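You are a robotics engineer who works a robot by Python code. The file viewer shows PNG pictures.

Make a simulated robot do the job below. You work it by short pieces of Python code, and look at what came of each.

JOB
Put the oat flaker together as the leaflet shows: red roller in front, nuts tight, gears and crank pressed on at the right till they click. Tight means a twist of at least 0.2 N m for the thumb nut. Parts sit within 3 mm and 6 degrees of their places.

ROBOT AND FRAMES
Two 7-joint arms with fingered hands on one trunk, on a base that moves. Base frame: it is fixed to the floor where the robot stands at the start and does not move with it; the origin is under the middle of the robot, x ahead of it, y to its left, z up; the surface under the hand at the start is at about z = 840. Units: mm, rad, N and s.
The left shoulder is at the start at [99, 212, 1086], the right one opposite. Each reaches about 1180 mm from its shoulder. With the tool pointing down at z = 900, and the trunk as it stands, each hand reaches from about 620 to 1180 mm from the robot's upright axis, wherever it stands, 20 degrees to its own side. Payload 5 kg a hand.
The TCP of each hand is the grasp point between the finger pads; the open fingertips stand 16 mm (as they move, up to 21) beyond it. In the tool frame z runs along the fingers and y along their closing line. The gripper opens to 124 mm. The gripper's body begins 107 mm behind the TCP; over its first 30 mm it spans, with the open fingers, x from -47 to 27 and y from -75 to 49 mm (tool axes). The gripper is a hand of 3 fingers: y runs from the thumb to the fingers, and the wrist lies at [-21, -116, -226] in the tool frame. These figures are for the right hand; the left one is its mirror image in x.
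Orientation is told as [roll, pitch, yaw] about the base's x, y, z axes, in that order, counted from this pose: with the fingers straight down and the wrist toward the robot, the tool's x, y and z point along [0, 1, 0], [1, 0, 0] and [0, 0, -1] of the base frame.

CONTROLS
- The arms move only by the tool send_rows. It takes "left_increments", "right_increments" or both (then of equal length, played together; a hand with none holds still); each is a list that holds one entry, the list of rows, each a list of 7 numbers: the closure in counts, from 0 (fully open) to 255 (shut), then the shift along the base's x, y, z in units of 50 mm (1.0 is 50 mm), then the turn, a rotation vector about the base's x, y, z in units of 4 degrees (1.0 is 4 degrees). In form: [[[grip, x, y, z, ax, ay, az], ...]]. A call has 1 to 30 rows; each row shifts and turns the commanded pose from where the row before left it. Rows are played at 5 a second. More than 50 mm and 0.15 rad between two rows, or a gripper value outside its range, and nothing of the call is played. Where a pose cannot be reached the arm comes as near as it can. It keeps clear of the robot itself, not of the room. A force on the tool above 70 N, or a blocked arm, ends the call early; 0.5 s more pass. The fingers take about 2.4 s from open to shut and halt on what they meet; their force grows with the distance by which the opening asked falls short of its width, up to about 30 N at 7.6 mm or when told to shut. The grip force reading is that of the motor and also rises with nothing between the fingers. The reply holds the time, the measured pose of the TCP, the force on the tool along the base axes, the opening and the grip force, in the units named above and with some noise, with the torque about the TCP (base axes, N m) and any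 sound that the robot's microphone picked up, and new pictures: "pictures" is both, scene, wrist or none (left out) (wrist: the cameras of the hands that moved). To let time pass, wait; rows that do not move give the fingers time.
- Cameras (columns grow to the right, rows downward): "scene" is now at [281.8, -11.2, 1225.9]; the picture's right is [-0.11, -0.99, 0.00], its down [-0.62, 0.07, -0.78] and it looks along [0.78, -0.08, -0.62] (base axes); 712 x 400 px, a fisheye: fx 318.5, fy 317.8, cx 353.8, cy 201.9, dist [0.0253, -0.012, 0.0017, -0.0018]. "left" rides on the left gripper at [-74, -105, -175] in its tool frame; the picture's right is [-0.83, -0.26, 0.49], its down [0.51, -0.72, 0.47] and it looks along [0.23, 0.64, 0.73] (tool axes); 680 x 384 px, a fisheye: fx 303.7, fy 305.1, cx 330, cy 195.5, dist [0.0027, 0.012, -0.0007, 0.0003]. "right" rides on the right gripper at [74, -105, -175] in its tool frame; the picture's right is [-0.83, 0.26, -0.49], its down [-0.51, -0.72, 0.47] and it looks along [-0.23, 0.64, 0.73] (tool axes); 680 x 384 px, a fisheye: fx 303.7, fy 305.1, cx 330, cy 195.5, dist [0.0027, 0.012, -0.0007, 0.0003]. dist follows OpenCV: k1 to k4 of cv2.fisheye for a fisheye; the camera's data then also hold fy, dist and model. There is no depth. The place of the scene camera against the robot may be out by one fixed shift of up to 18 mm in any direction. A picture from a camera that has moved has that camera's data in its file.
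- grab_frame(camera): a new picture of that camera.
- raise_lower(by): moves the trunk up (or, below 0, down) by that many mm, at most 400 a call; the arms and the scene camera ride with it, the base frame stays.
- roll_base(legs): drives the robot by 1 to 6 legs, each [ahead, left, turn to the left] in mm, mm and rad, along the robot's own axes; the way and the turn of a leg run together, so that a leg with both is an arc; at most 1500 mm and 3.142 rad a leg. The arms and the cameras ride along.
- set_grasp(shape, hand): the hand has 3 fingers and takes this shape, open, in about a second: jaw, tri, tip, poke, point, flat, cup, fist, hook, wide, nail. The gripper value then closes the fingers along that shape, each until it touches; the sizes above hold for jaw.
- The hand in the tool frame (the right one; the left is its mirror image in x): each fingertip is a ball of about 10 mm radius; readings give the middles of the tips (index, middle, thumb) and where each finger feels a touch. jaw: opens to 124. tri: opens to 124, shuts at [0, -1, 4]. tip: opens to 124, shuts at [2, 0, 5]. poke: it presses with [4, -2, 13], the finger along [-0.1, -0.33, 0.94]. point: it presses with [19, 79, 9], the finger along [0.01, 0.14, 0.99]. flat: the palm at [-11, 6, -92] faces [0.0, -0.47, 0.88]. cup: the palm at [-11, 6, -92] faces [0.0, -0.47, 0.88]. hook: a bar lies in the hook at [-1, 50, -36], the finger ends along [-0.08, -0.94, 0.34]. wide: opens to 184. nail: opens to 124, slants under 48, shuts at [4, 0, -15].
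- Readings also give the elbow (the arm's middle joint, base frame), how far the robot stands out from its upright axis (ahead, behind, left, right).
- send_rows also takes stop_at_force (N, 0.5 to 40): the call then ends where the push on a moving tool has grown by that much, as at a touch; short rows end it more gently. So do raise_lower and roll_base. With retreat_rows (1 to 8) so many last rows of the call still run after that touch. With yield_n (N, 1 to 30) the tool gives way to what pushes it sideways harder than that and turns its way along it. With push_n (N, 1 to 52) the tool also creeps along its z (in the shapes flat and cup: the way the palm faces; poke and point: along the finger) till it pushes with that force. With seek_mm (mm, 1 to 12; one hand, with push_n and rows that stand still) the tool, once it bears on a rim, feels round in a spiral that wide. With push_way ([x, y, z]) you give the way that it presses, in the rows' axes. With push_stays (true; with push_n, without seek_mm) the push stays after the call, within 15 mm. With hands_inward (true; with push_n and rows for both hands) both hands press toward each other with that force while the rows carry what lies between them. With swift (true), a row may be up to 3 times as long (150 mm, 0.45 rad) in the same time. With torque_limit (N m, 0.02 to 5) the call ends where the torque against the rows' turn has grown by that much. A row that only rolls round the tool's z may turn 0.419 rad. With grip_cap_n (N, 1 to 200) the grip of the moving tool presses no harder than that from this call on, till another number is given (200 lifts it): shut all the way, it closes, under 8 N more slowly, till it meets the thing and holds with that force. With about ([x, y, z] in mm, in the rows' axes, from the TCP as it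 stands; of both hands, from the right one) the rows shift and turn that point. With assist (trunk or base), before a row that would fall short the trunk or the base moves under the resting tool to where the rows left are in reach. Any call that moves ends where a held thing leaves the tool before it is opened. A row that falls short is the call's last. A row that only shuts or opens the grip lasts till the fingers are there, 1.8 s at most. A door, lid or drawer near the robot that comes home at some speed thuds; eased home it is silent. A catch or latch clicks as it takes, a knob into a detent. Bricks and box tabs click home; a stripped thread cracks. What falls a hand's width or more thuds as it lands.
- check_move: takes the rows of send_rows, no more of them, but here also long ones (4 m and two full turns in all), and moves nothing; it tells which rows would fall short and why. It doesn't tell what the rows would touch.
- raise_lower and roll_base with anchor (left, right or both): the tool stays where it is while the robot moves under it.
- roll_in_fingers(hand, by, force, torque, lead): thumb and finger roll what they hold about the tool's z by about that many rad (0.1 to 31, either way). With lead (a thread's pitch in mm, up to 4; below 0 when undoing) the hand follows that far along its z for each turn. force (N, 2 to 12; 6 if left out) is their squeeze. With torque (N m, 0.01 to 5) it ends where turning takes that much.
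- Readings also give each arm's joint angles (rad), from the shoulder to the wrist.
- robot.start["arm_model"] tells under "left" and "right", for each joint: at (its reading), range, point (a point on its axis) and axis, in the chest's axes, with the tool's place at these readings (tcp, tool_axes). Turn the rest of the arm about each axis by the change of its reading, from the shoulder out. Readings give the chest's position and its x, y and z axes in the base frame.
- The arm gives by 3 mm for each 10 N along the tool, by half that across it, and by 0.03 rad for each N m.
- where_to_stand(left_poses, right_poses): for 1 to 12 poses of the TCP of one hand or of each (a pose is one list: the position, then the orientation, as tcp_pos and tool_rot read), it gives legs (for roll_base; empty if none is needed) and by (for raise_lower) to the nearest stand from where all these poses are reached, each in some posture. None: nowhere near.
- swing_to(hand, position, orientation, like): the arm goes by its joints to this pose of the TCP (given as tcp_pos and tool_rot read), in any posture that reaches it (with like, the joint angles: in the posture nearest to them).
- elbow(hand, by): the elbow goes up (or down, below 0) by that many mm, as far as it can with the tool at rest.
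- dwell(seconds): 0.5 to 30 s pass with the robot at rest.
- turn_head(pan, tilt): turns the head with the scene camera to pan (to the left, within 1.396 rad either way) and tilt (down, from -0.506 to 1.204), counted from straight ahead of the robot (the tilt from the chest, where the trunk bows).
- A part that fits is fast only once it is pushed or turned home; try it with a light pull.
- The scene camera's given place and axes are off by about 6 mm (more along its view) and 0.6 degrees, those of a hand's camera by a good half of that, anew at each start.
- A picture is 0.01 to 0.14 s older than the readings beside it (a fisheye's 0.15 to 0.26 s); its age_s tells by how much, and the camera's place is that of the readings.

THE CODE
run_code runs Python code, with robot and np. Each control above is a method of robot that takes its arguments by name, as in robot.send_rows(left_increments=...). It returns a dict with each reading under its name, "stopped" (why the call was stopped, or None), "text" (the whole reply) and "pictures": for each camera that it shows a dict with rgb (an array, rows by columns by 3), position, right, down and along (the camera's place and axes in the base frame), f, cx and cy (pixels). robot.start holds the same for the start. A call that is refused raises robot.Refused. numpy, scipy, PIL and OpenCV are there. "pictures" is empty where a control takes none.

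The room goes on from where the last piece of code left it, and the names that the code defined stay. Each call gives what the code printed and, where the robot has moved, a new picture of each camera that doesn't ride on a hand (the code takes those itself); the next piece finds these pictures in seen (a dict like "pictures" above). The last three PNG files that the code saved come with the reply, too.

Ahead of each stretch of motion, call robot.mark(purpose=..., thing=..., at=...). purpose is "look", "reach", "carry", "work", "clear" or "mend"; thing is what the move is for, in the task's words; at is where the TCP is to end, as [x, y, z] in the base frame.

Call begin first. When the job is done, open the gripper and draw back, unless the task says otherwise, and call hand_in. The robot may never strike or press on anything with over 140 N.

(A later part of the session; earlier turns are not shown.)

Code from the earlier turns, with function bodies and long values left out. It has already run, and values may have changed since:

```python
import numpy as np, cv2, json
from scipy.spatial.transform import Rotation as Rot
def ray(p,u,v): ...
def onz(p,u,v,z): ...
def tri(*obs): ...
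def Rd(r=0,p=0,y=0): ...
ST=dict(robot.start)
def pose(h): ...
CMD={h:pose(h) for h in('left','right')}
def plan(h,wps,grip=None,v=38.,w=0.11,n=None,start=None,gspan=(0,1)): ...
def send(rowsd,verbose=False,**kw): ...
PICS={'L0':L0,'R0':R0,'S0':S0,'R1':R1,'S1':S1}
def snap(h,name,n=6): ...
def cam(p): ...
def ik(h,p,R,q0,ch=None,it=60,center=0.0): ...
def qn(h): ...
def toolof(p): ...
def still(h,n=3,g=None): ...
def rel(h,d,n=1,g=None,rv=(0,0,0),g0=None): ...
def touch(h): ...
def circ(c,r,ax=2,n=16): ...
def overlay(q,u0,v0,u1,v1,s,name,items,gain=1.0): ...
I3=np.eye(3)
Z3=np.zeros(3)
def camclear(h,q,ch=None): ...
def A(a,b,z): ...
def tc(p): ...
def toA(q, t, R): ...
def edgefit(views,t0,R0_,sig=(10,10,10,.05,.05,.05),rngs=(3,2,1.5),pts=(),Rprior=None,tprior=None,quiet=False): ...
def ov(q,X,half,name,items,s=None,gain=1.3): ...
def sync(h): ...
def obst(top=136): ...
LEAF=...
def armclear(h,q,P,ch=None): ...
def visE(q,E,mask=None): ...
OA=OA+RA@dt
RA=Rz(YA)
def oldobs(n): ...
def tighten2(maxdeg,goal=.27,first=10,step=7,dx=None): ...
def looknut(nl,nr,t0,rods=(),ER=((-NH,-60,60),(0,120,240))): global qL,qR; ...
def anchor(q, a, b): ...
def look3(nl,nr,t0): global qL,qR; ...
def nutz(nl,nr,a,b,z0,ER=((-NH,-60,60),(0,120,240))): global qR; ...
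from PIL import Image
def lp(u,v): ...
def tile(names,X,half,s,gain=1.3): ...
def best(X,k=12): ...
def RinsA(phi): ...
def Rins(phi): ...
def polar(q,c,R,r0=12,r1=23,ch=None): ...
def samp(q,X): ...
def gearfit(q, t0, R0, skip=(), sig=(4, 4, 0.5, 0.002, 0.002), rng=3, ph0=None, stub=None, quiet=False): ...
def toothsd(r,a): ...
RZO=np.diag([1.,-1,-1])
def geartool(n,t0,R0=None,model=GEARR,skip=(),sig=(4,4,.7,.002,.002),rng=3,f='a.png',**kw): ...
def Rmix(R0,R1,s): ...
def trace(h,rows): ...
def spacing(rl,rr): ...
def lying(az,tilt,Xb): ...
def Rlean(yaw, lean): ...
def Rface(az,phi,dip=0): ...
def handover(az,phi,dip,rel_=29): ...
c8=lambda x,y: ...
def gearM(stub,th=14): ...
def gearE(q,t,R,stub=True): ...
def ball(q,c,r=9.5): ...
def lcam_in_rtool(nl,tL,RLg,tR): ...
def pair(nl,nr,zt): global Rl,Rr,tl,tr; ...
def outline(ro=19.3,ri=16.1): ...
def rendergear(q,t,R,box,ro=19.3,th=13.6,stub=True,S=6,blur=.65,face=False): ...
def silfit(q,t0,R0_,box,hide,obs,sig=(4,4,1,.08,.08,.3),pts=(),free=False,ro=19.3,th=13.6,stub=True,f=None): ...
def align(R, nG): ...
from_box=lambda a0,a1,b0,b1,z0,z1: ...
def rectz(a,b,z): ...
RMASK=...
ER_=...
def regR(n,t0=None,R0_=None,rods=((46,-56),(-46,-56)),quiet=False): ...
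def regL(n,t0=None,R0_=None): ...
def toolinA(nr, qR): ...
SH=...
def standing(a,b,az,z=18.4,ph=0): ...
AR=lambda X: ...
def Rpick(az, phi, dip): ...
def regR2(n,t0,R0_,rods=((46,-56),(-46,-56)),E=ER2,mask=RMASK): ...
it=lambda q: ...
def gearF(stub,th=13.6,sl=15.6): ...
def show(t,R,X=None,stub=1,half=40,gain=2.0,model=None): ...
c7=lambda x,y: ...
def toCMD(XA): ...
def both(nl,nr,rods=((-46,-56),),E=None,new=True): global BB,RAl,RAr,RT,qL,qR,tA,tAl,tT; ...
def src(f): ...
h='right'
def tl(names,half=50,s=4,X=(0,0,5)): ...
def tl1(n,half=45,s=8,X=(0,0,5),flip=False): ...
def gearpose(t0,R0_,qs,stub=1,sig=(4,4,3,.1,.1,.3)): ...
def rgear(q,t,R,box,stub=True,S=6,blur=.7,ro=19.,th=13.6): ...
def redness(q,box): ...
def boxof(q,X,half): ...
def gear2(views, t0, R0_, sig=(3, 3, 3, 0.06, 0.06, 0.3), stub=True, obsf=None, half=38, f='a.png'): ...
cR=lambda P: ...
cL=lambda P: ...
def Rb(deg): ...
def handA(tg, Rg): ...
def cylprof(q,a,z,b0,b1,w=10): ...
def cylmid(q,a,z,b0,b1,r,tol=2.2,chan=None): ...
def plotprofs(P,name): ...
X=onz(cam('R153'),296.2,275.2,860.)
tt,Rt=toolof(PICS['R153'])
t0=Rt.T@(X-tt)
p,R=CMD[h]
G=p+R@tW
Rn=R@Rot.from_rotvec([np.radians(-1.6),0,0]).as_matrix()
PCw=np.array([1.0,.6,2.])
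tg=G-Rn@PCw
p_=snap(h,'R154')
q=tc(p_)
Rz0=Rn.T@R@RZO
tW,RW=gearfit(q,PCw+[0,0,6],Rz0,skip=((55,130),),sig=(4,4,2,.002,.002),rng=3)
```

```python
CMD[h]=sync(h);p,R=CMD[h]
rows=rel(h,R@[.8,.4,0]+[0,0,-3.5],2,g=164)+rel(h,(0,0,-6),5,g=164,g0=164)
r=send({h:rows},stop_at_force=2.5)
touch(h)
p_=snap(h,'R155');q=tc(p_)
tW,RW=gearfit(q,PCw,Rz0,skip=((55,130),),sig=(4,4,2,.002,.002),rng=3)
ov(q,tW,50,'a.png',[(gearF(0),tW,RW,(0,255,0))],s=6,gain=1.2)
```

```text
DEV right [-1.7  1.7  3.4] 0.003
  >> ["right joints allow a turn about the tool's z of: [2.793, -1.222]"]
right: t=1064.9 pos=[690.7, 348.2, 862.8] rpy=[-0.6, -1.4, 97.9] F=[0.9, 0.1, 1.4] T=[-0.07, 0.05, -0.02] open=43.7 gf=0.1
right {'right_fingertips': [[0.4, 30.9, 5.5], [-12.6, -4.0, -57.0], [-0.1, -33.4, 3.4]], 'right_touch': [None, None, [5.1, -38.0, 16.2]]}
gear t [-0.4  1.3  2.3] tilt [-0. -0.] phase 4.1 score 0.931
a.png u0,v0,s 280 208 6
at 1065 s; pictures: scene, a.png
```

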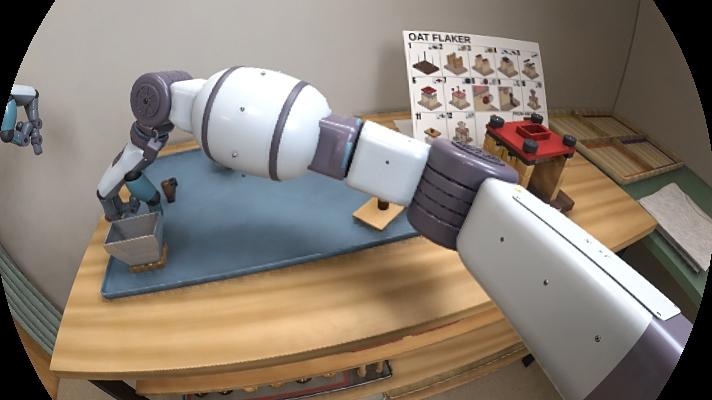

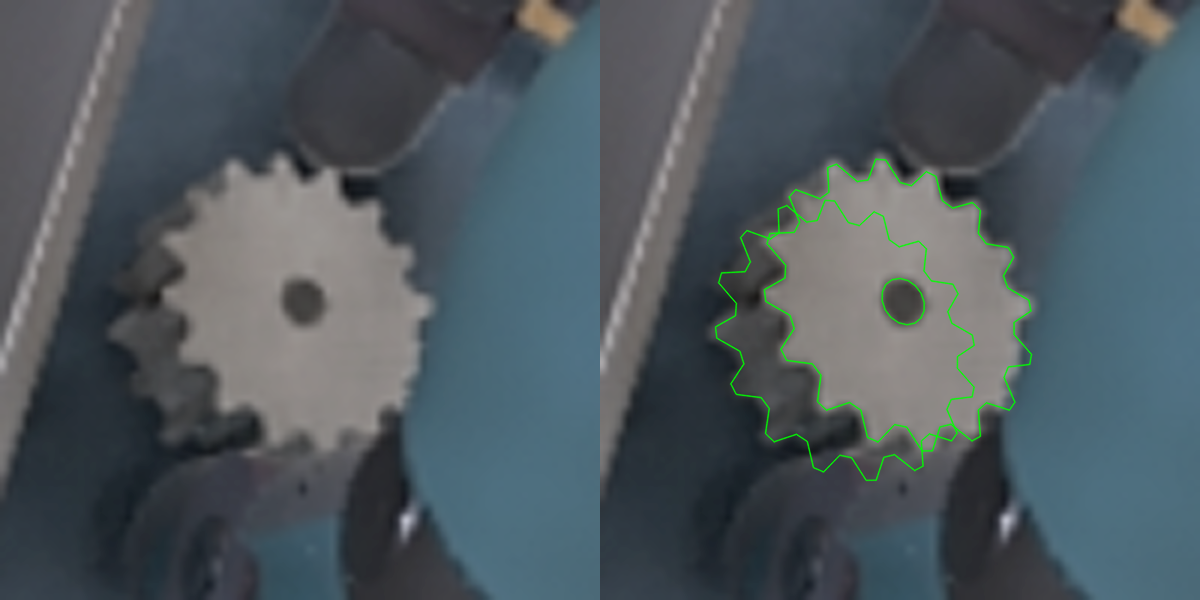

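```python
p,R=CMD[h]
r=send({h:rel(h,R@[-1.3,.4,0],2,g=178)+still(h,1,255)+still(h,2,255)},grip_cap_n=8)
touch(h);print(ST.get('right_mean force'))
p_=snap(h,'R156');q=tc(p_)
tW,RW=gearfit(q,PCw,Rz0,skip=((50,135),(-130,-60),(135,190)),sig=(4,4,2,.03,.03),rng=2)
ov(q,tW,50,'a.png',[(gearF(0),tW,RW,(0,255,0))],s=6,gain=1.2)
```

```text
DEV right [-1.6  1.5  2.6] 0.004
  >> ["right joints allow a turn about the tool's z of: [2.793, -1.222]"]
right: t=1066.2 pos=[692.0, 348.5, 862.1] rpy=[-0.6, -1.3, 97.9] F=[0.2, -1.1, 1.5] T=[-0.09, 0.04, -0.05] open=33.0 gf=8.6
right {'right_fingertips': [[2.3, 24.6, 3.8], [-11.7, -4.1, -70.4], [-0.7, -26.4, 3.2]], 'right_touch': [[-0.2, 17.0, 3.7], None, [2.4, -21.4, 7.3]]}
[0.18, -0.9, 2.8]
gear t [0.9 1.3 2. ] tilt [-0.1  0.1] phase 3.2 score 0.94
a.png u0,v0,s 279 207 6
at 1066 s; pictures: scene, a.png
```

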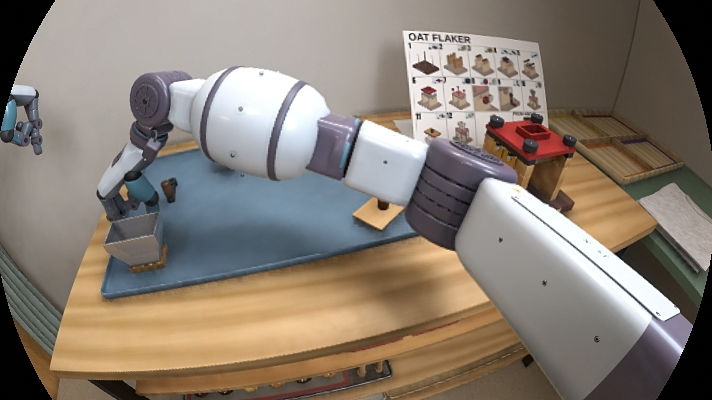

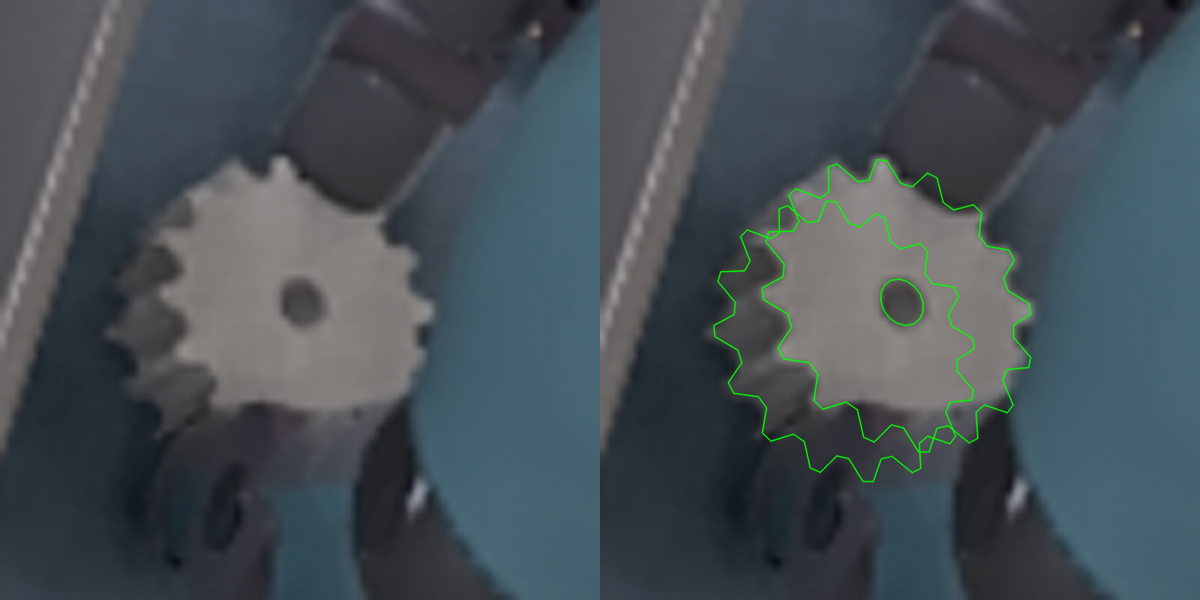

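```python
robot.mark(purpose='carry',thing='white gear',at=[760,-485,958])
r=send({h:plan(h,[(CMD[h][0]+[3,0,24],None)],v=8)+still(h,2)},grip_cap_n=8)
touch(h);print(ST.get('right_mean force'))
p_=snap(h,'R157');q=tc(p_)
tW,RW=gearfit(q,tW,Rz0,skip=((50,135),(-130,-60),(135,190)),sig=(4,4,2,.05,.05),rng=2)
ov(q,tW,50,'a.png',[(gearF(0),tW,RW,(0,255,0))],s=6,gain=1.2)
```

```text
>> ["right joints allow a turn about the tool's z of: [2.793, -1.222]"]
right: t=1067.9 pos=[696.2, 348.7, 883.0] rpy=[-0.5, -1.4, 97.9] F=[-0.4, -0.5, 0.4] T=[-0.01, 0.0, -0.03] open=32.7 gf=8.0
right {'right_fingertips': [[2.3, 24.6, 3.8], [-11.7, -4.1, -70.4], [-0.2, -24.6, 3.0]], 'right_touch': [[-0.8, 16.7, 4.5], None, [2.4, -17.0, 2.8]]}
[-0.06, 0.07, 0.07]
gear t [0.9 1.2 1.8] tilt [0.4 0.3] phase 3.3 score 0.932
a.png u0,v0,s 279 207 6
at 1068 s; pictures: scene, a.png
```

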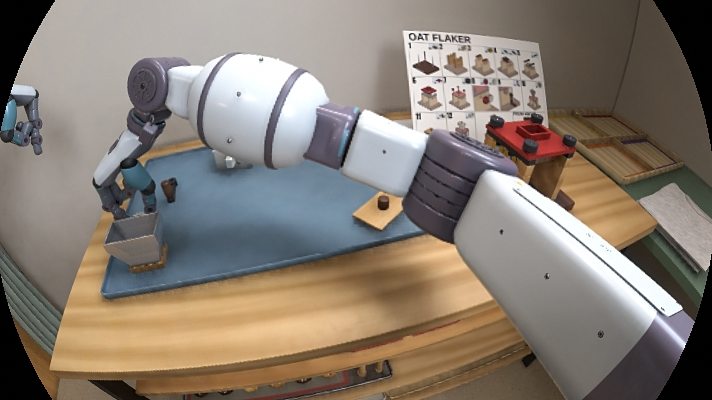

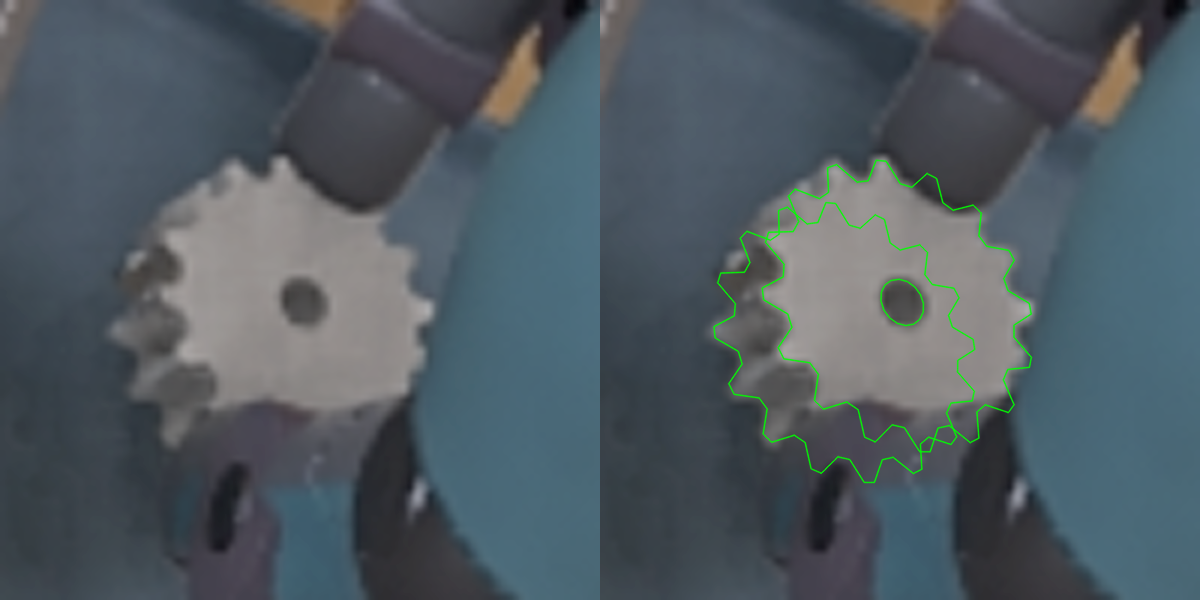

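```python
HS=np.array([(2,24,4,11),(5,36,-20,11),(8,50,-45,12),(9,48,-90,14),(-13,-3,-65,11),(-15,25,-45,12),(-16,48,-55,12),(-16,48,-90,14),(0,-25,3,12),(0,-37,-25,13),(0,-50,-60,20),(-5,-50,-100,28),(-5,10,-115,35),(-10,-30,-145,42),(-15,-70,-180,48),(-21,-116,-226,55),(74,-105,-175,28)],float)
def boxd(X,lo,hi):return np.linalg.norm(np.maximum(np.maximum(np.array(lo)-X,X-np.array(hi)),0),axis=-1)
def clearH(hh,p,R,extra=(),top=137):
    S=np.vstack([HS]+[np.array(e,float)[None] for e in extra]).copy()
    if hh=='left':S[:len(HS),0]*=-1
    X=p+S[:,:3]@R.T;XA=(X-OA)@RA
    fl=np.minimum(boxd(XA,(-60,-69,0),(60,69,top)),boxd(XA,(-84,-109,-20),(84,109,0)))-S[:,3]
    lf=np.min(np.linalg.norm(X[:,None]-LEAF[None],axis=2),1)-S[:,3]
    hp=boxd(X,(583,256,846),(657,360,925))-S[:,3];ck=boxd(X,(778,309,846),(802,333,893))-S[:,3]
    return [round(float(v.min())) for v in(fl,lf,hp,ck,X[:,2]-846-S[:,3])]
def evalrows(hh,rows,extra=(),step=2,top=137):
    q=qn(hh)
    for i,(p,R) in enumerate(trace(hh,rows)):
        q,e,a,el=ik(hh,p,R,q,it=8,center=.03)
        if i%step==0 or i==len(rows)-1:print(i,p.round(),q.round(2),'e',round(e,1),'clr',clearH(hh,p,R,extra,top),'arm',round(armclear(hh,q,obst(top))),round(armclear(hh,q,LEAF)),'cam',round(camclear(hh,q)))
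tI=tW.copy();RIg=RW.copy()
def gearR(phi):
    # tool orientation in A with the gear's axis on -b
    R=RinsA(phi);z=R@RIg[:,2];return Rot.align_vectors([[0,-1,0]],[z])[0].as_matrix()@R
CMD[h]=sync(h)
RT1=gearR(26);pre=A(*(np.array([18.5,-106,90.9])-RT1@tI));Rpre=RA@RT1
wps=[((728,300,965),Rd(0,0,88)),((755,0,1020),Rd(5,5,50)),((755,-300,1075),Rmix(Rd(5,5,25),Rpre,.3)),((765,-470,1055),Rmix(Rd(5,5,25),Rpre,.75)),(pre+RA@[0,-22,25],Rmix(Rd(5,5,25),Rpre,.97)),(pre,Rpre)]
rr=plan(h,wps,v=26,w=.085);print(len(rr),pre.round(1));evalrows(h,rr,[(1,1,9,19)],3)
```

```text
46 [ 762.7 -489.5  957.3]
0 [699. 346. 890.] [ 2.   -0.02 -1.23  1.31  1.56 -1.23 -0.45] e 0.0 clr [494, 472, 22, 62, 16] arm 129 316 cam 97
3 [723. 314. 953.] [ 2.09  0.02 -1.2   1.32  1.57 -1.28 -0.33] e 0.0 clr [480, 458, 49, 57, 79] arm 120 326 cam 100
6 [736. 261. 980.] [ 2.12  0.12 -1.19  1.41  1.55 -1.3  -0.16] e 0.0 clr [443, 427, 71, 82, 106] arm 88 327 cam 104
9 [745. 188. 995.] [ 2.14  0.26 -1.19  1.52  1.53 -1.32 -0.  ] e 0.0 clr [388, 385, 106, 129, 121] arm 63 324 cam 107
12 [ 752.  105. 1005.] [ 2.15  0.41 -1.17  1.62  1.53 -1.35  0.13] e 0.0 clr [330, 348, 171, 201, 131] arm 75 324 cam 108
15 [ 755.   22. 1016.] [ 2.16  0.55 -1.16  1.7   1.53 -1.39  0.24] e 0.0 clr [283, 305, 244, 280, 142] arm 95 308 cam 108
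18 [ 755.  -56. 1031.] [ 2.16  0.68 -1.14  1.72  1.58 -1.42  0.35] e 0.0 clr [218, 255, 319, 360, 158] arm 117 263 cam 108
21 [ 755. -136. 1050.] [ 2.17  0.81 -1.11  1.7   1.66 -1.47  0.44] e 0.0 clr [158, 206, 399, 444, 176] arm 145 236 cam 108
24 [ 755. -214. 1066.] [ 2.18  0.92 -1.1   1.65  1.73 -1.51  0.53] e 0.0 clr [94, 192, 476, 526, 193] arm 143 236 cam 108
27 [ 755. -285. 1075.] [ 2.19  1.01 -1.1   1.59  1.78 -1.55  0.62] e 0.0 clr [52, 199, 544, 596, 202] arm 134 239 cam 108
30 [ 756. -345. 1074.] [ 2.18  1.06 -1.1   1.48  1.88 -1.59  0.68] e 0.0 clr [46, 194, 601, 653, 202] arm 123 231 cam 108
33 [ 760. -401. 1069.] [ 2.16  1.09 -1.11  1.33  1.99 -1.64  0.74] e 0.0 clr [41, 186, 653, 705, 198] arm 110 218 cam 108
36 [ 764. -448. 1061.] [ 2.13  1.11 -1.12  1.2   2.09 -1.69  0.82] e 0.0 clr [31, 177, 698, 748, 185] arm 120 207 cam 108
39 [ 766. -484. 1045.] [ 2.08  1.13 -1.13  1.1   2.19 -1.7   0.93] e 0.0 clr [28, 168, 729, 780, 155] arm 135 195 cam 108
42 [ 767. -510.  994.] [ 1.97  1.16 -1.13  1.05  2.31 -1.66  1.03] e 0.0 clr [32, 144, 749, 797, 92] arm 147 173 cam 108
45 [ 763. -490.  957.] [ 1.86  1.2  -1.11  1.14  2.37 -1.56  1.11] e 0.0 clr [11, 133, 726, 773, 50] arm 123 157 cam 108
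at 1068 s; pictures: none, as the robot has not moved
```

```python
robot.mark(purpose='carry',thing='white gear',at=pre.round().tolist())
r=send({h:rr+still(h,3)},grip_cap_n=8)
touch(h)
p_=snap(h,'R158');q=tc(p_)
Image.fromarray(np.clip(p_['rgb']*1.2,0,255).astype(np.uint8)).resize((1360,768),Image.BICUBIC).save('b.png')
ov(q,tW,60,'a.png',[(gearF(0),tW,RW,(0,255,0))],s=5,gain=1.2)
```

```text
>> ["right joints allow a turn about the tool's z of: [2.443, -1.92]"]
  >> ["right joints allow a turn about the tool's z of: [0.698, -2.443]"]
right: t=1078.3 pos=[762.3, -490.1, 958.6] rpy=[85.5, 63.9, 5.6] F=[-0.3, 0.7, -0.4] T=[-0.02, 0.0, 0.02] open=31.6 gf=8.2
right {'right_fingertips': [[0.8, 24.3, 4.9], [-12.3, -3.0, -71.2], [-0.2, -24.6, 3.0]], 'right_touch': [[-0.2, 17.6, 5.2], None, [1.7, -15.9, 3.2]]}
a.png u0,v0,s 269 197 5
at 1078 s; pictures: scene, b.png, a.png
```

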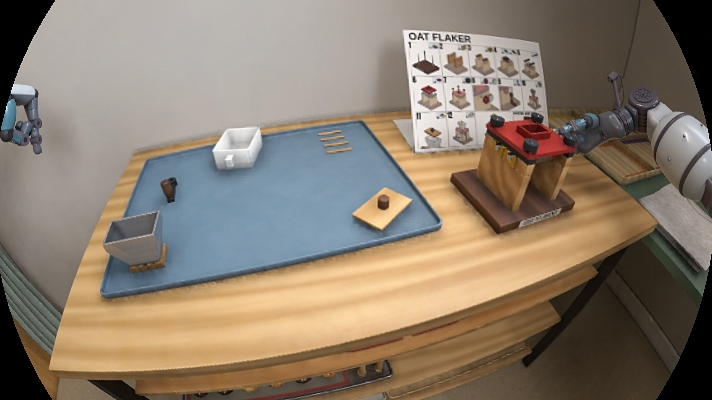

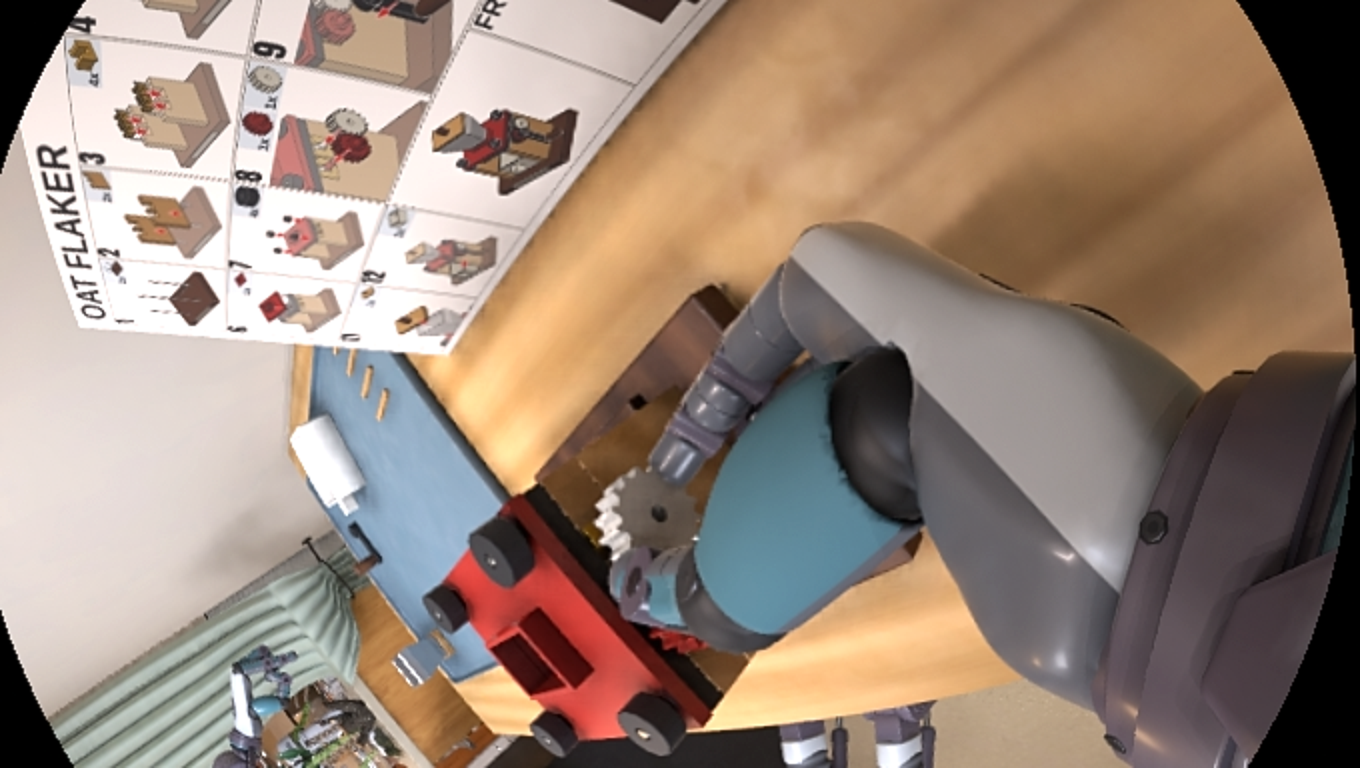

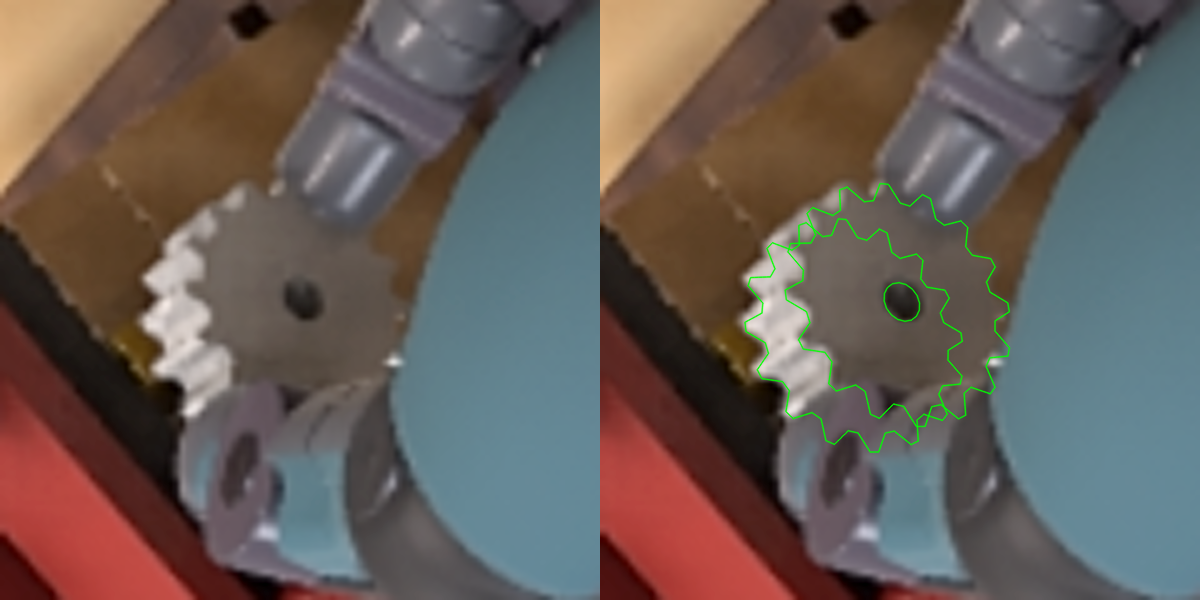

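```python
qR,tA,RAr=regR('R158',OA,RA,rods=((46,-56),(-46,-56),(46,56),(-46,56)))
tT,RT=toolinA('R158',qR);tG,RG=tT+RT@tI,RT@RIg;print(tG.round(1),RG[:,2].round(3))
RED=(gearF(1),*standing(-18,-83.3,-90,90.9),(0,255,255))
overlay(qR,200,200,400,384,6,'a.png',[(visE(qR,ER_,RMASK),Z3,I3,(0,255,0)),(SH,Z3,I3,(255,255,0)),RED,(sum([circ((a,b,136.3),2.5) for a in(-46,46) for b in(-56,56)],[]),Z3,I3,(0,255,0))],1.3)
overlay(qR,200,200,400,384,6,'b.png',[],1.3)
```

```text
efit t [ 725.5 -387.6  866.8] eul [ 0.2  -0.32 11.05] sd [0.24 0.86 0.26] [0.21 0.09 0.17] n 250 med 0.11
[  18.8 -104.6   93.3] [-0.003 -1.     0.008]
at 1078 s; pictures: a.png, b.png
```

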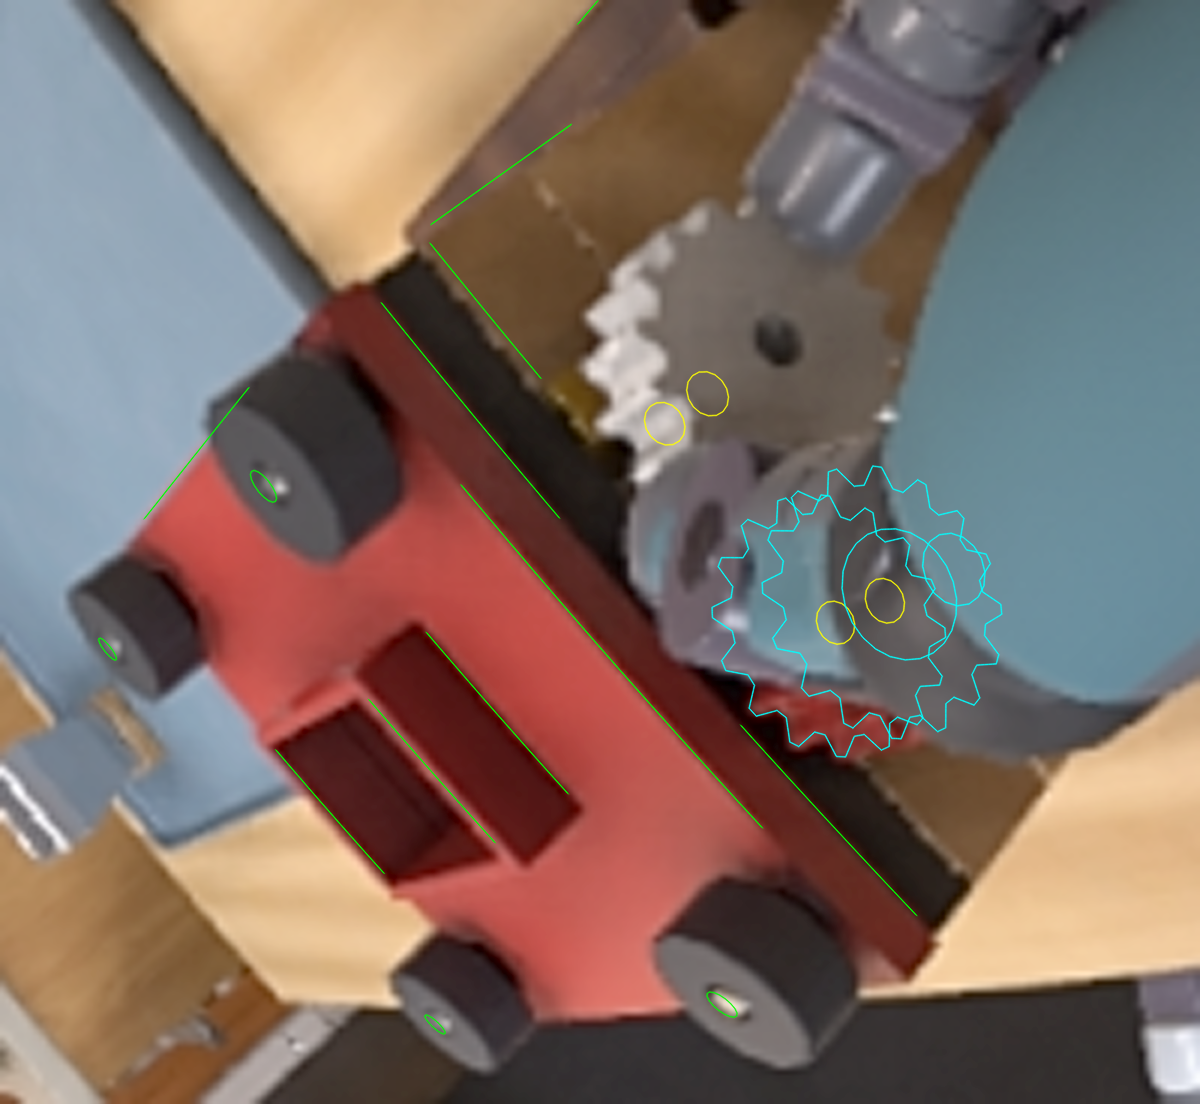

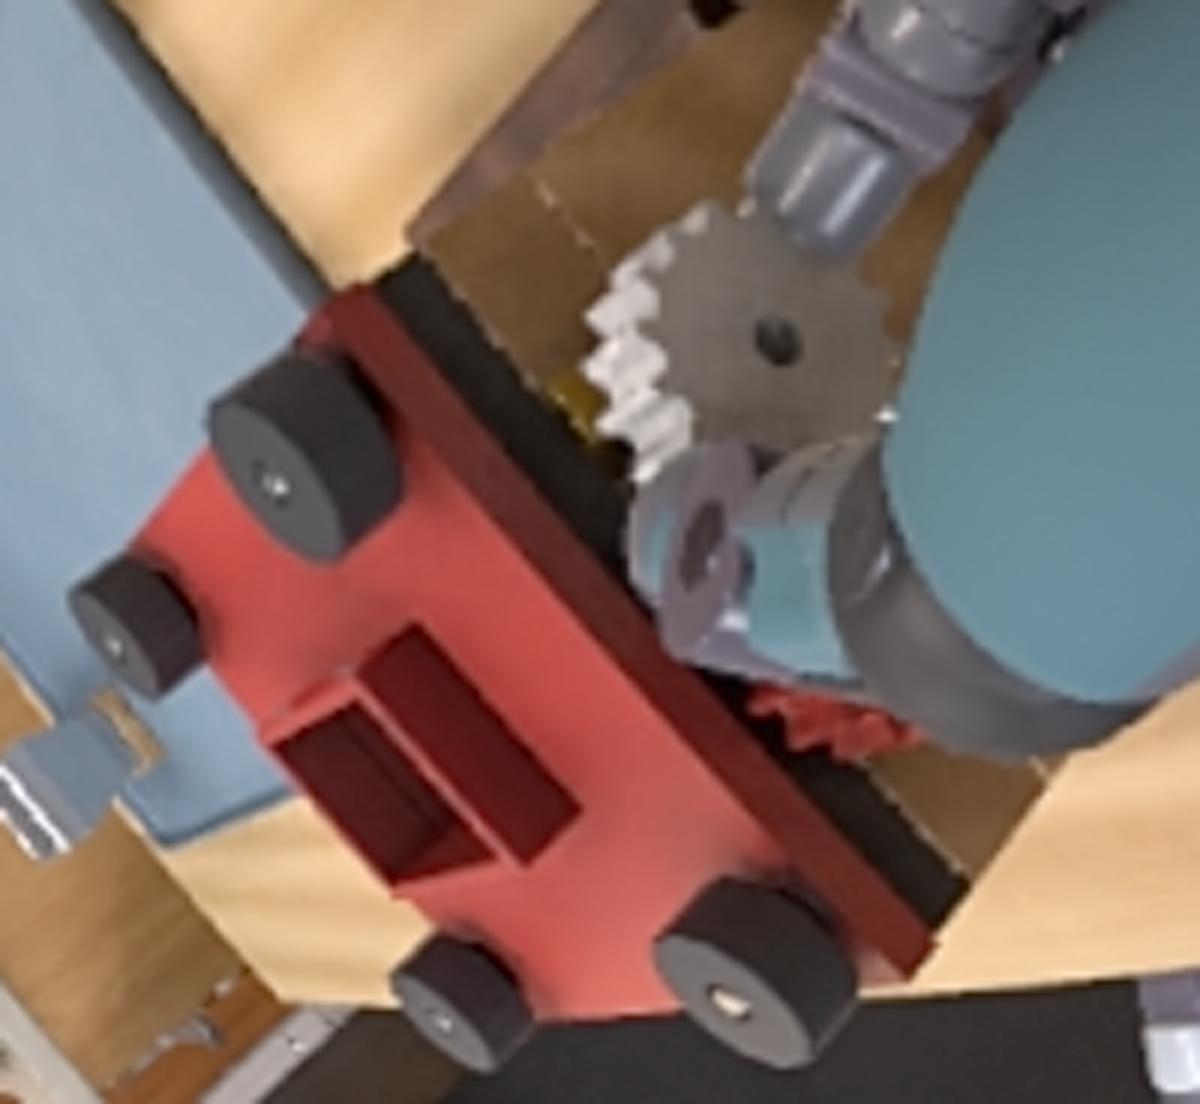

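```python
ER3=[((-59.8,-68.3,119.7),(59.8,-68.3,119.7)),((-59.8,-68.3,111.7),(59.8,-68.3,111.7)),((-59.8,-68.3,111.7),(-59.8,-68.3,119.7)),((59.8,-68.3,111.7),(59.8,-68.3,119.7)),
 ((59.8,-20,119.7),(59.8,35,119.7)),((-59.8,-15,119.7),(-59.8,35,119.7)),((59.8,-68.3,119.7),(59.8,-55,119.7)),((-59.8,-68.3,119.7),(-59.8,-56,119.7)),
 ((-18.8,-28.3,119.7),(18.8,-28.3,119.7)),((-18.8,-28.3,132.7),(18.8,-28.3,132.7)),((-18.8,-28.3,119.7),(-18.8,-28.3,132.7)),((18.8,-28.3,119.7),(18.8,-28.3,132.7)),
 ((-16,25.7,132.7),(16,25.7,132.7)),((-16,-25.7,132.7),(16,-25.7,132.7)),((-16,-25.7,132.7),(-16,25.7,132.7)),((16,-25.7,132.7),(16,25.7,132.7)),
 ((-60,-65,40),(-60,-65,111)),((60,-65,20),(60,-65,111)),((83.7,-100,0),(83.7,20,0)),((40,-108.7,0),(83.7,-108.7,0))]
def regR3(n,t0=None,R0_=None,E=None,quiet=False,mask=None):
    qq=cam(n);t0=tA if t0 is None else t0;R0_=RA if R0_ is None else R0_;q=toA(qq,t0,R0_)
    t,R=edgefit([(qq,visE(q,E or ER3,RMASK if mask is None else mask))],t0,R0_,sig=(4,4,4,.006,.006,.008),rngs=(3,2,1.5),quiet=quiet);return toA(qq,t,R),t,R
qR,tA,RAr=regR3('R158')
tT,RT=toolinA('R158',qR);tG,RG=tT+RT@tI,RT@RIg;print(tG.round(1),RG[:,2].round(3),'white phase',np.degrees(np.arctan2(RG[2,0],RG[0,0]))%22.5)
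overlay(qR,200,120,440,384,4,'a.png',[(visE(qR,ER3,RMASK),Z3,I3,(0,255,0)),(SH,Z3,I3,(255,255,0)),(sum([circ((a,b,135.5),12.3) for a in(-46,46) for b in(-56,56)],[]),Z3,I3,(0,255,0))],1.3)
ims=[]
for ph in(0,5.6,11.2,16.9):
    overlay(qR,315,305,365,335,12,'_1.png',[(gearF(1),*standing(-18,-83.3,-90,90.9,ph),(0,255,255))],1.6);ims.append(np.array(Image.open('_1.png')))
import os;os.remove('_1.png')
Image.fromarray(np.vstack([np.hstack(ims[:2]),np.hstack(ims[2:])])).save('b.png');print(standing(0,0,-90)[1])
```

```text
efit t [ 725.3 -387.8  867.4] eul [ 0.44 -0.46 10.97] sd [0.23 0.62 0.23] [0.16 0.09 0.16] n 433 med 0.19
[  19.4 -104.    93.1] [-0.001 -1.     0.012] white phase 6.369578824062497
[[ 1.000000e+00  0.000000e+00  6.123234e-17]
 [ 6.123234e-17  0.000000e+00 -1.000000e+00]
 [ 0.000000e+00  1.000000e+00  0.000000e+00]]
at 1078 s; pictures: a.png, b.png
```

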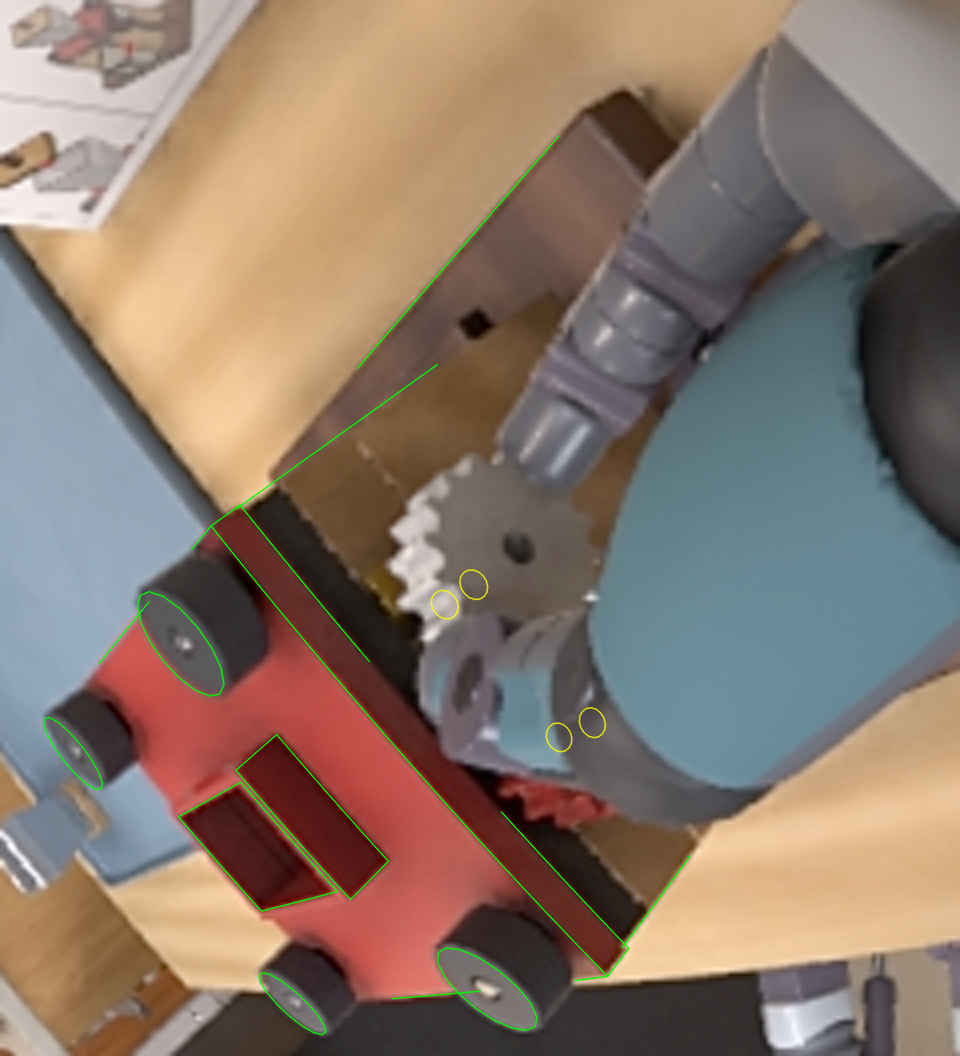

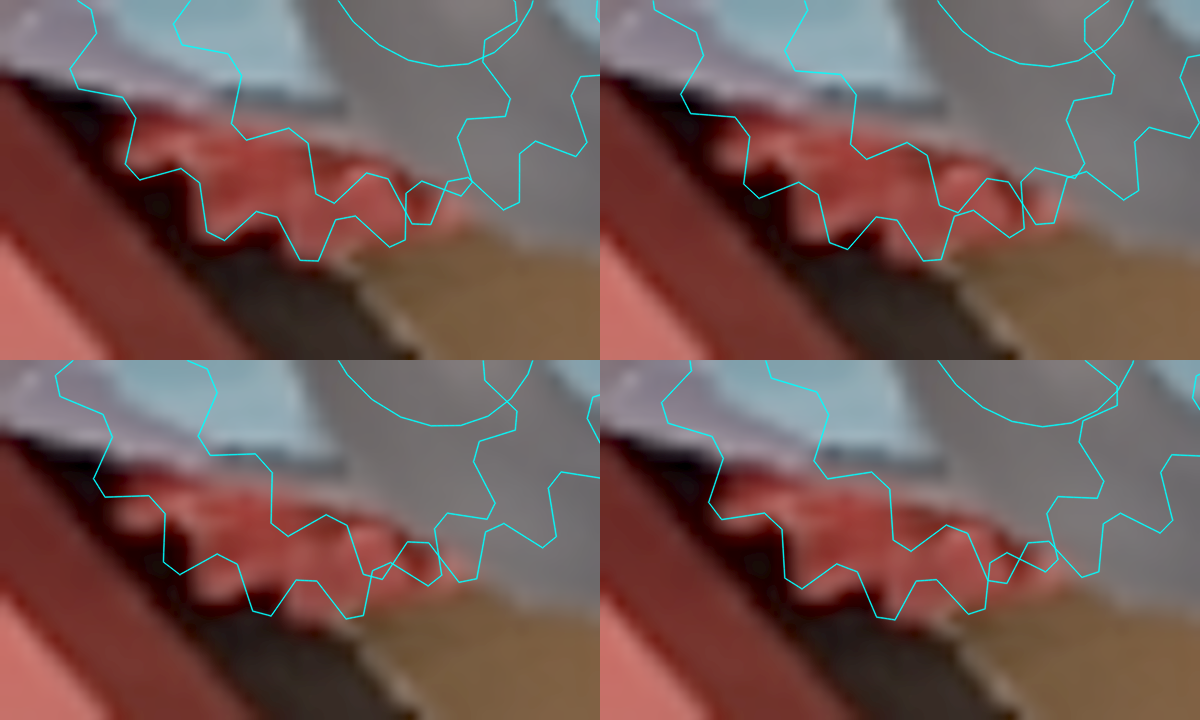

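```python
CMD[h]=sync(h)
Rg1=Rb(-16.1)@Rot.align_vectors([[0,-1,0]],[RG[:,2]])[0].as_matrix()@RG
w=handA([18.5,-99.8,90.9],Rg1);print((w[0]-CMD[h][0]).round(1))
r=send({h:plan(h,[w],w=.07)+still(h,3)},stop_at_force=3,grip_cap_n=8)
touch(h)
p_=snap(h,'R159');q=tc(p_)
qR,tA,RAr=regR3('R159')
tT,RT=toolinA('R159',qR);tG,RG=tT+RT@tI,RT@RIg;print(tG.round(1),RG[:,2].round(3),'white phase',np.degrees(np.arctan2(RG[2,0],RG[0,0]))%22.5)
overlay(qR,200,120,440,384,4,'a.png',[(visE(qR,ER3,RMASK),Z3,I3,(0,255,0)),(SH,Z3,I3,(255,255,0)),(gearF(0),tG,RG,(255,0,255)),(sum([circ((a,b,135.5),12.3) for a in(-46,46) for b in(-56,56)],[]),Z3,I3,(0,255,0))],1.3)
```

```text
[-1.4  4.  -1.8]
  >> ["right joints allow a turn about the tool's z of: [0.349, -2.793]"]
right: t=1080.5 pos=[760.6, -486.1, 955.5] rpy=[81.2, 79.8, 1.5] F=[-0.6, -0.5, -0.4] T=[0.0, -0.01, -0.03] open=31.6 gf=8.1
right {'right_fingertips': [[0.8, 24.3, 4.9], [-12.3, -3.0, -71.2], [-0.2, -24.6, 3.0]], 'right_touch': [[-0.4, 16.9, 4.7], None, [1.6, -15.8, 2.9]]}
efit t [ 726.2 -392.6  867.1] eul [-0.58 -0.29 10.88] sd [0.2  0.47 0.2 ] [0.21 0.11 0.16] n 273 med 0.17
[ 18.2 -97.2  86.4] [-0.002 -1.    -0.015] white phase 13.159196422275514
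at 1081 s; pictures: scene, a.png
```

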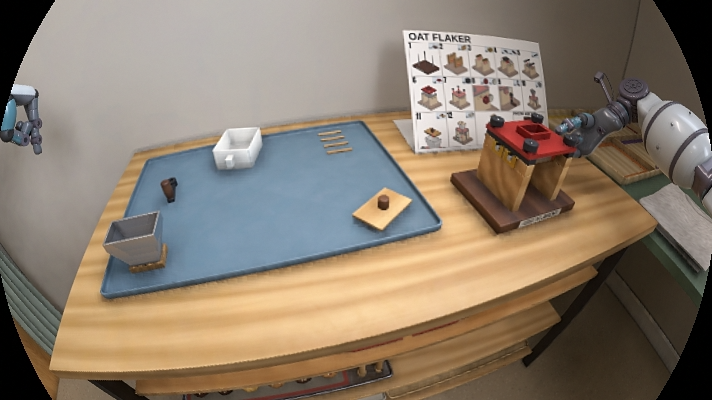

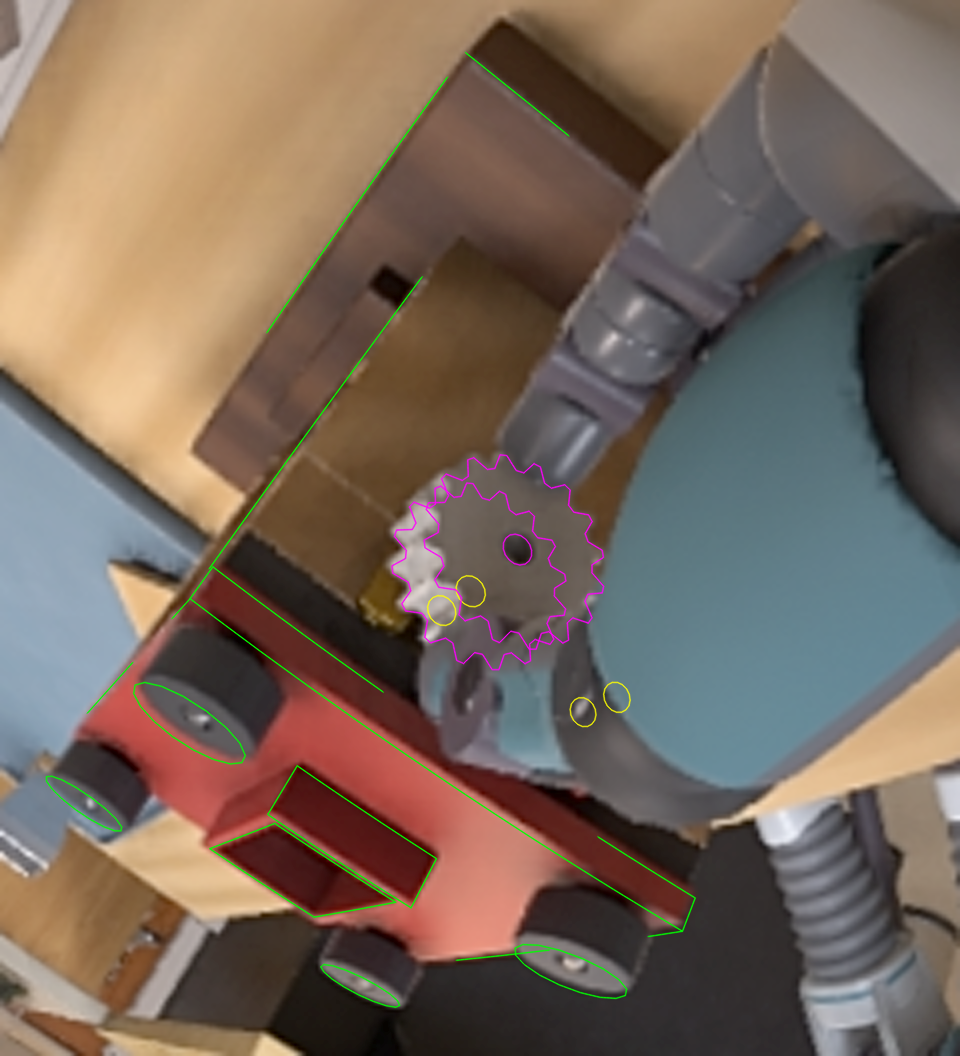

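```python
CMD[h]=sync(h)
robot.mark(purpose='work',thing='white gear',at=(CMD[h][0]+RA@[0,16,0]).round().tolist())
pS=pose(h)[0].copy()
rows=rel(h,RA@[0,1.5,1.],1)+rel(h,RA@[0,9.5,0],7)+still(h,2)
r=send({h:rows},stop_at_force=2.5,grip_cap_n=8)
touch(h);print(ST.get('right_mean force'),(RA.T@(pose(h)[0]-pS)).round(1))
p_=snap(h,'R160');q=tc(p_)
qR,tA,RAr=regR3('R160',t0=np.array([725.5,-389,867.]))
tT,RT=toolinA('R160',qR);tG,RG=tT+RT@tI,RT@RIg;print(tG.round(1),RG[:,2].round(3))
ov(qR,tG,50,'a.png',[(SH,Z3,I3,(255,255,0)),(gearF(0),tG,RG,(255,0,255))],s=6)
```

```text
>> ["right joints allow a turn about the tool's z of: [0.349, -2.793]", "stopped in row 6 (right hand): the force on the tool changed by as much as was asked; the commanded pose now lies on the row's line, as far along as the tool got"]
STOPPED stopped in row 6 (right hand): the force on the tool changed by as much as was asked; the commanded pose now lies on the row's line, as far along as the tool got
right: t=1082.3 pos=[756.9, -479.9, 957.0] rpy=[81.2, 79.8, 1.3] F=[0.7, -0.3, -0.6] T=[0.03, -0.01, 0.01] open=32.1 gf=7.5
right {'right_fingertips': [[0.8, 24.3, 4.9], [-12.3, -3.0, -71.2], [-0.2, -24.6, 3.0]], 'right_touch': [[-0.2, 16.5, 4.0], None, [1.8, -16.2, 3.0]]}
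None [-2.4  6.8  1.5]
efit t [ 726.2 -390.7  866. ] eul [ 0.07 -0.33 10.78] sd [0.19 0.39 0.21] [0.13 0.09 0.15] n 399 med 0.18
[ 16.9 -91.2  89.4] [-0.001 -1.    -0.005]
a.png u0,v0,s 279 207 6
at 1082 s; pictures: scene, a.png
```

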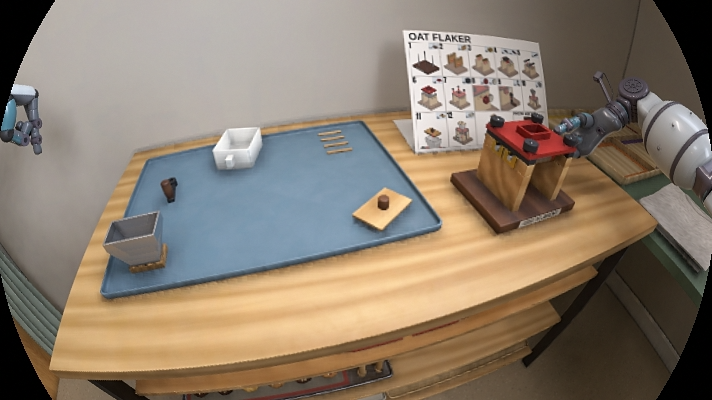

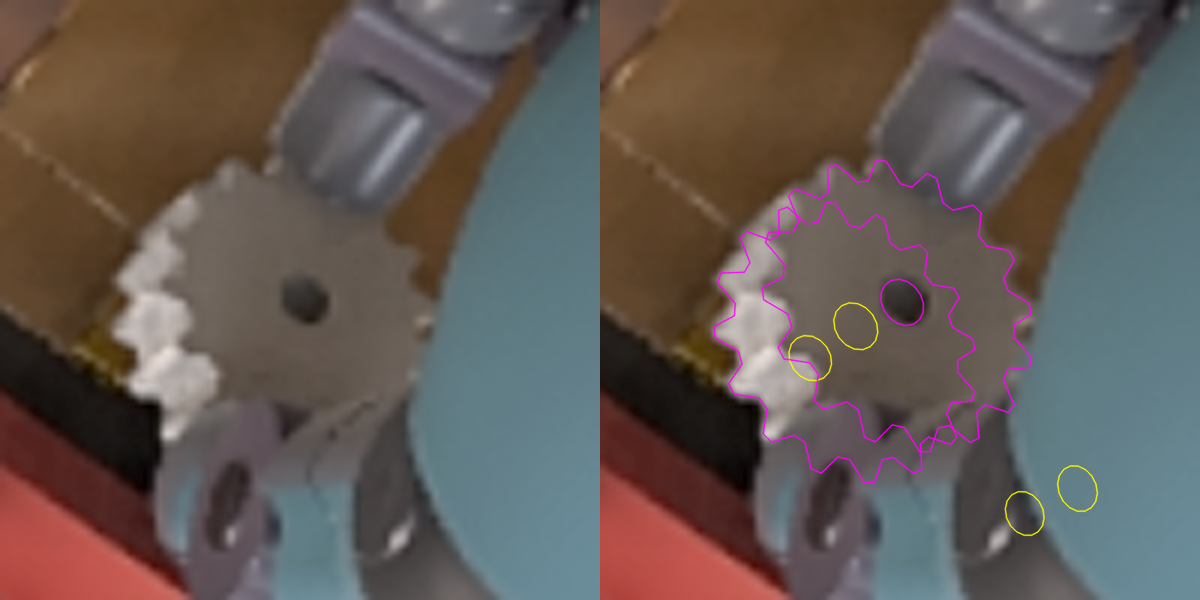

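```python
pS=pose(h)[0].copy()
rows=rel(h,RA@[.8,1.5,0],1)+rel(h,RA@[0,5.5,0],5)+still(h,3)
r=send({h:rows},stop_at_force=4,grip_cap_n=8)
touch(h);print(ST.get('right_mean force'),(RA.T@(pose(h)[0]-pS)).round(1))
p_=snap(h,'R161');q=tc(p_)
qR,tA,RAr=regR3('R161',t0=np.array([725.5,-389,866.5]))
tT,RT=toolinA('R161',qR);tG,RG=tT+RT@tI,RT@RIg;print(tG.round(1),RG[:,2].round(3))
ov(qR,tG,50,'a.png',[(SH,Z3,I3,(255,255,0)),(gearF(0),tG,RG,(255,0,255))],s=6)
```

```text
>> ["right joints allow a turn about the tool's z of: [0.349, -2.793]", "stopped in row 4 (right hand): the force on the tool changed by as much as was asked; the commanded pose now lies on the row's line, as far along as the tool got"]
STOPPED stopped in row 4 (right hand): the force on the tool changed by as much as was asked; the commanded pose now lies on the row's line, as far along as the tool got
right: t=1083.6 pos=[759.9, -479.1, 956.7] rpy=[81.1, 79.9, 1.3] F=[0.6, -1.5, -0.2] T=[-0.02, 0.04, 0.0] open=32.1 gf=7.9
right {'right_fingertips': [[0.8, 24.3, 4.9], [-12.3, -3.0, -71.2], [-0.2, -24.6, 3.0]], 'right_touch': [[0.4, 16.7, 4.0], None, [0.0, -16.1, 3.4]]}
None [ 3.1  0.2 -0.3]
efit t [ 727.1 -390.4  866.2] eul [ 0.06 -0.34 10.81] sd [0.19 0.38 0.21] [0.13 0.09 0.15] n 399 med 0.19
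[ 17.5 -90.5  89.4] [-0.002 -1.    -0.004]
a.png u0,v0,s 279 207 6
at 1084 s; pictures: scene, a.png
```

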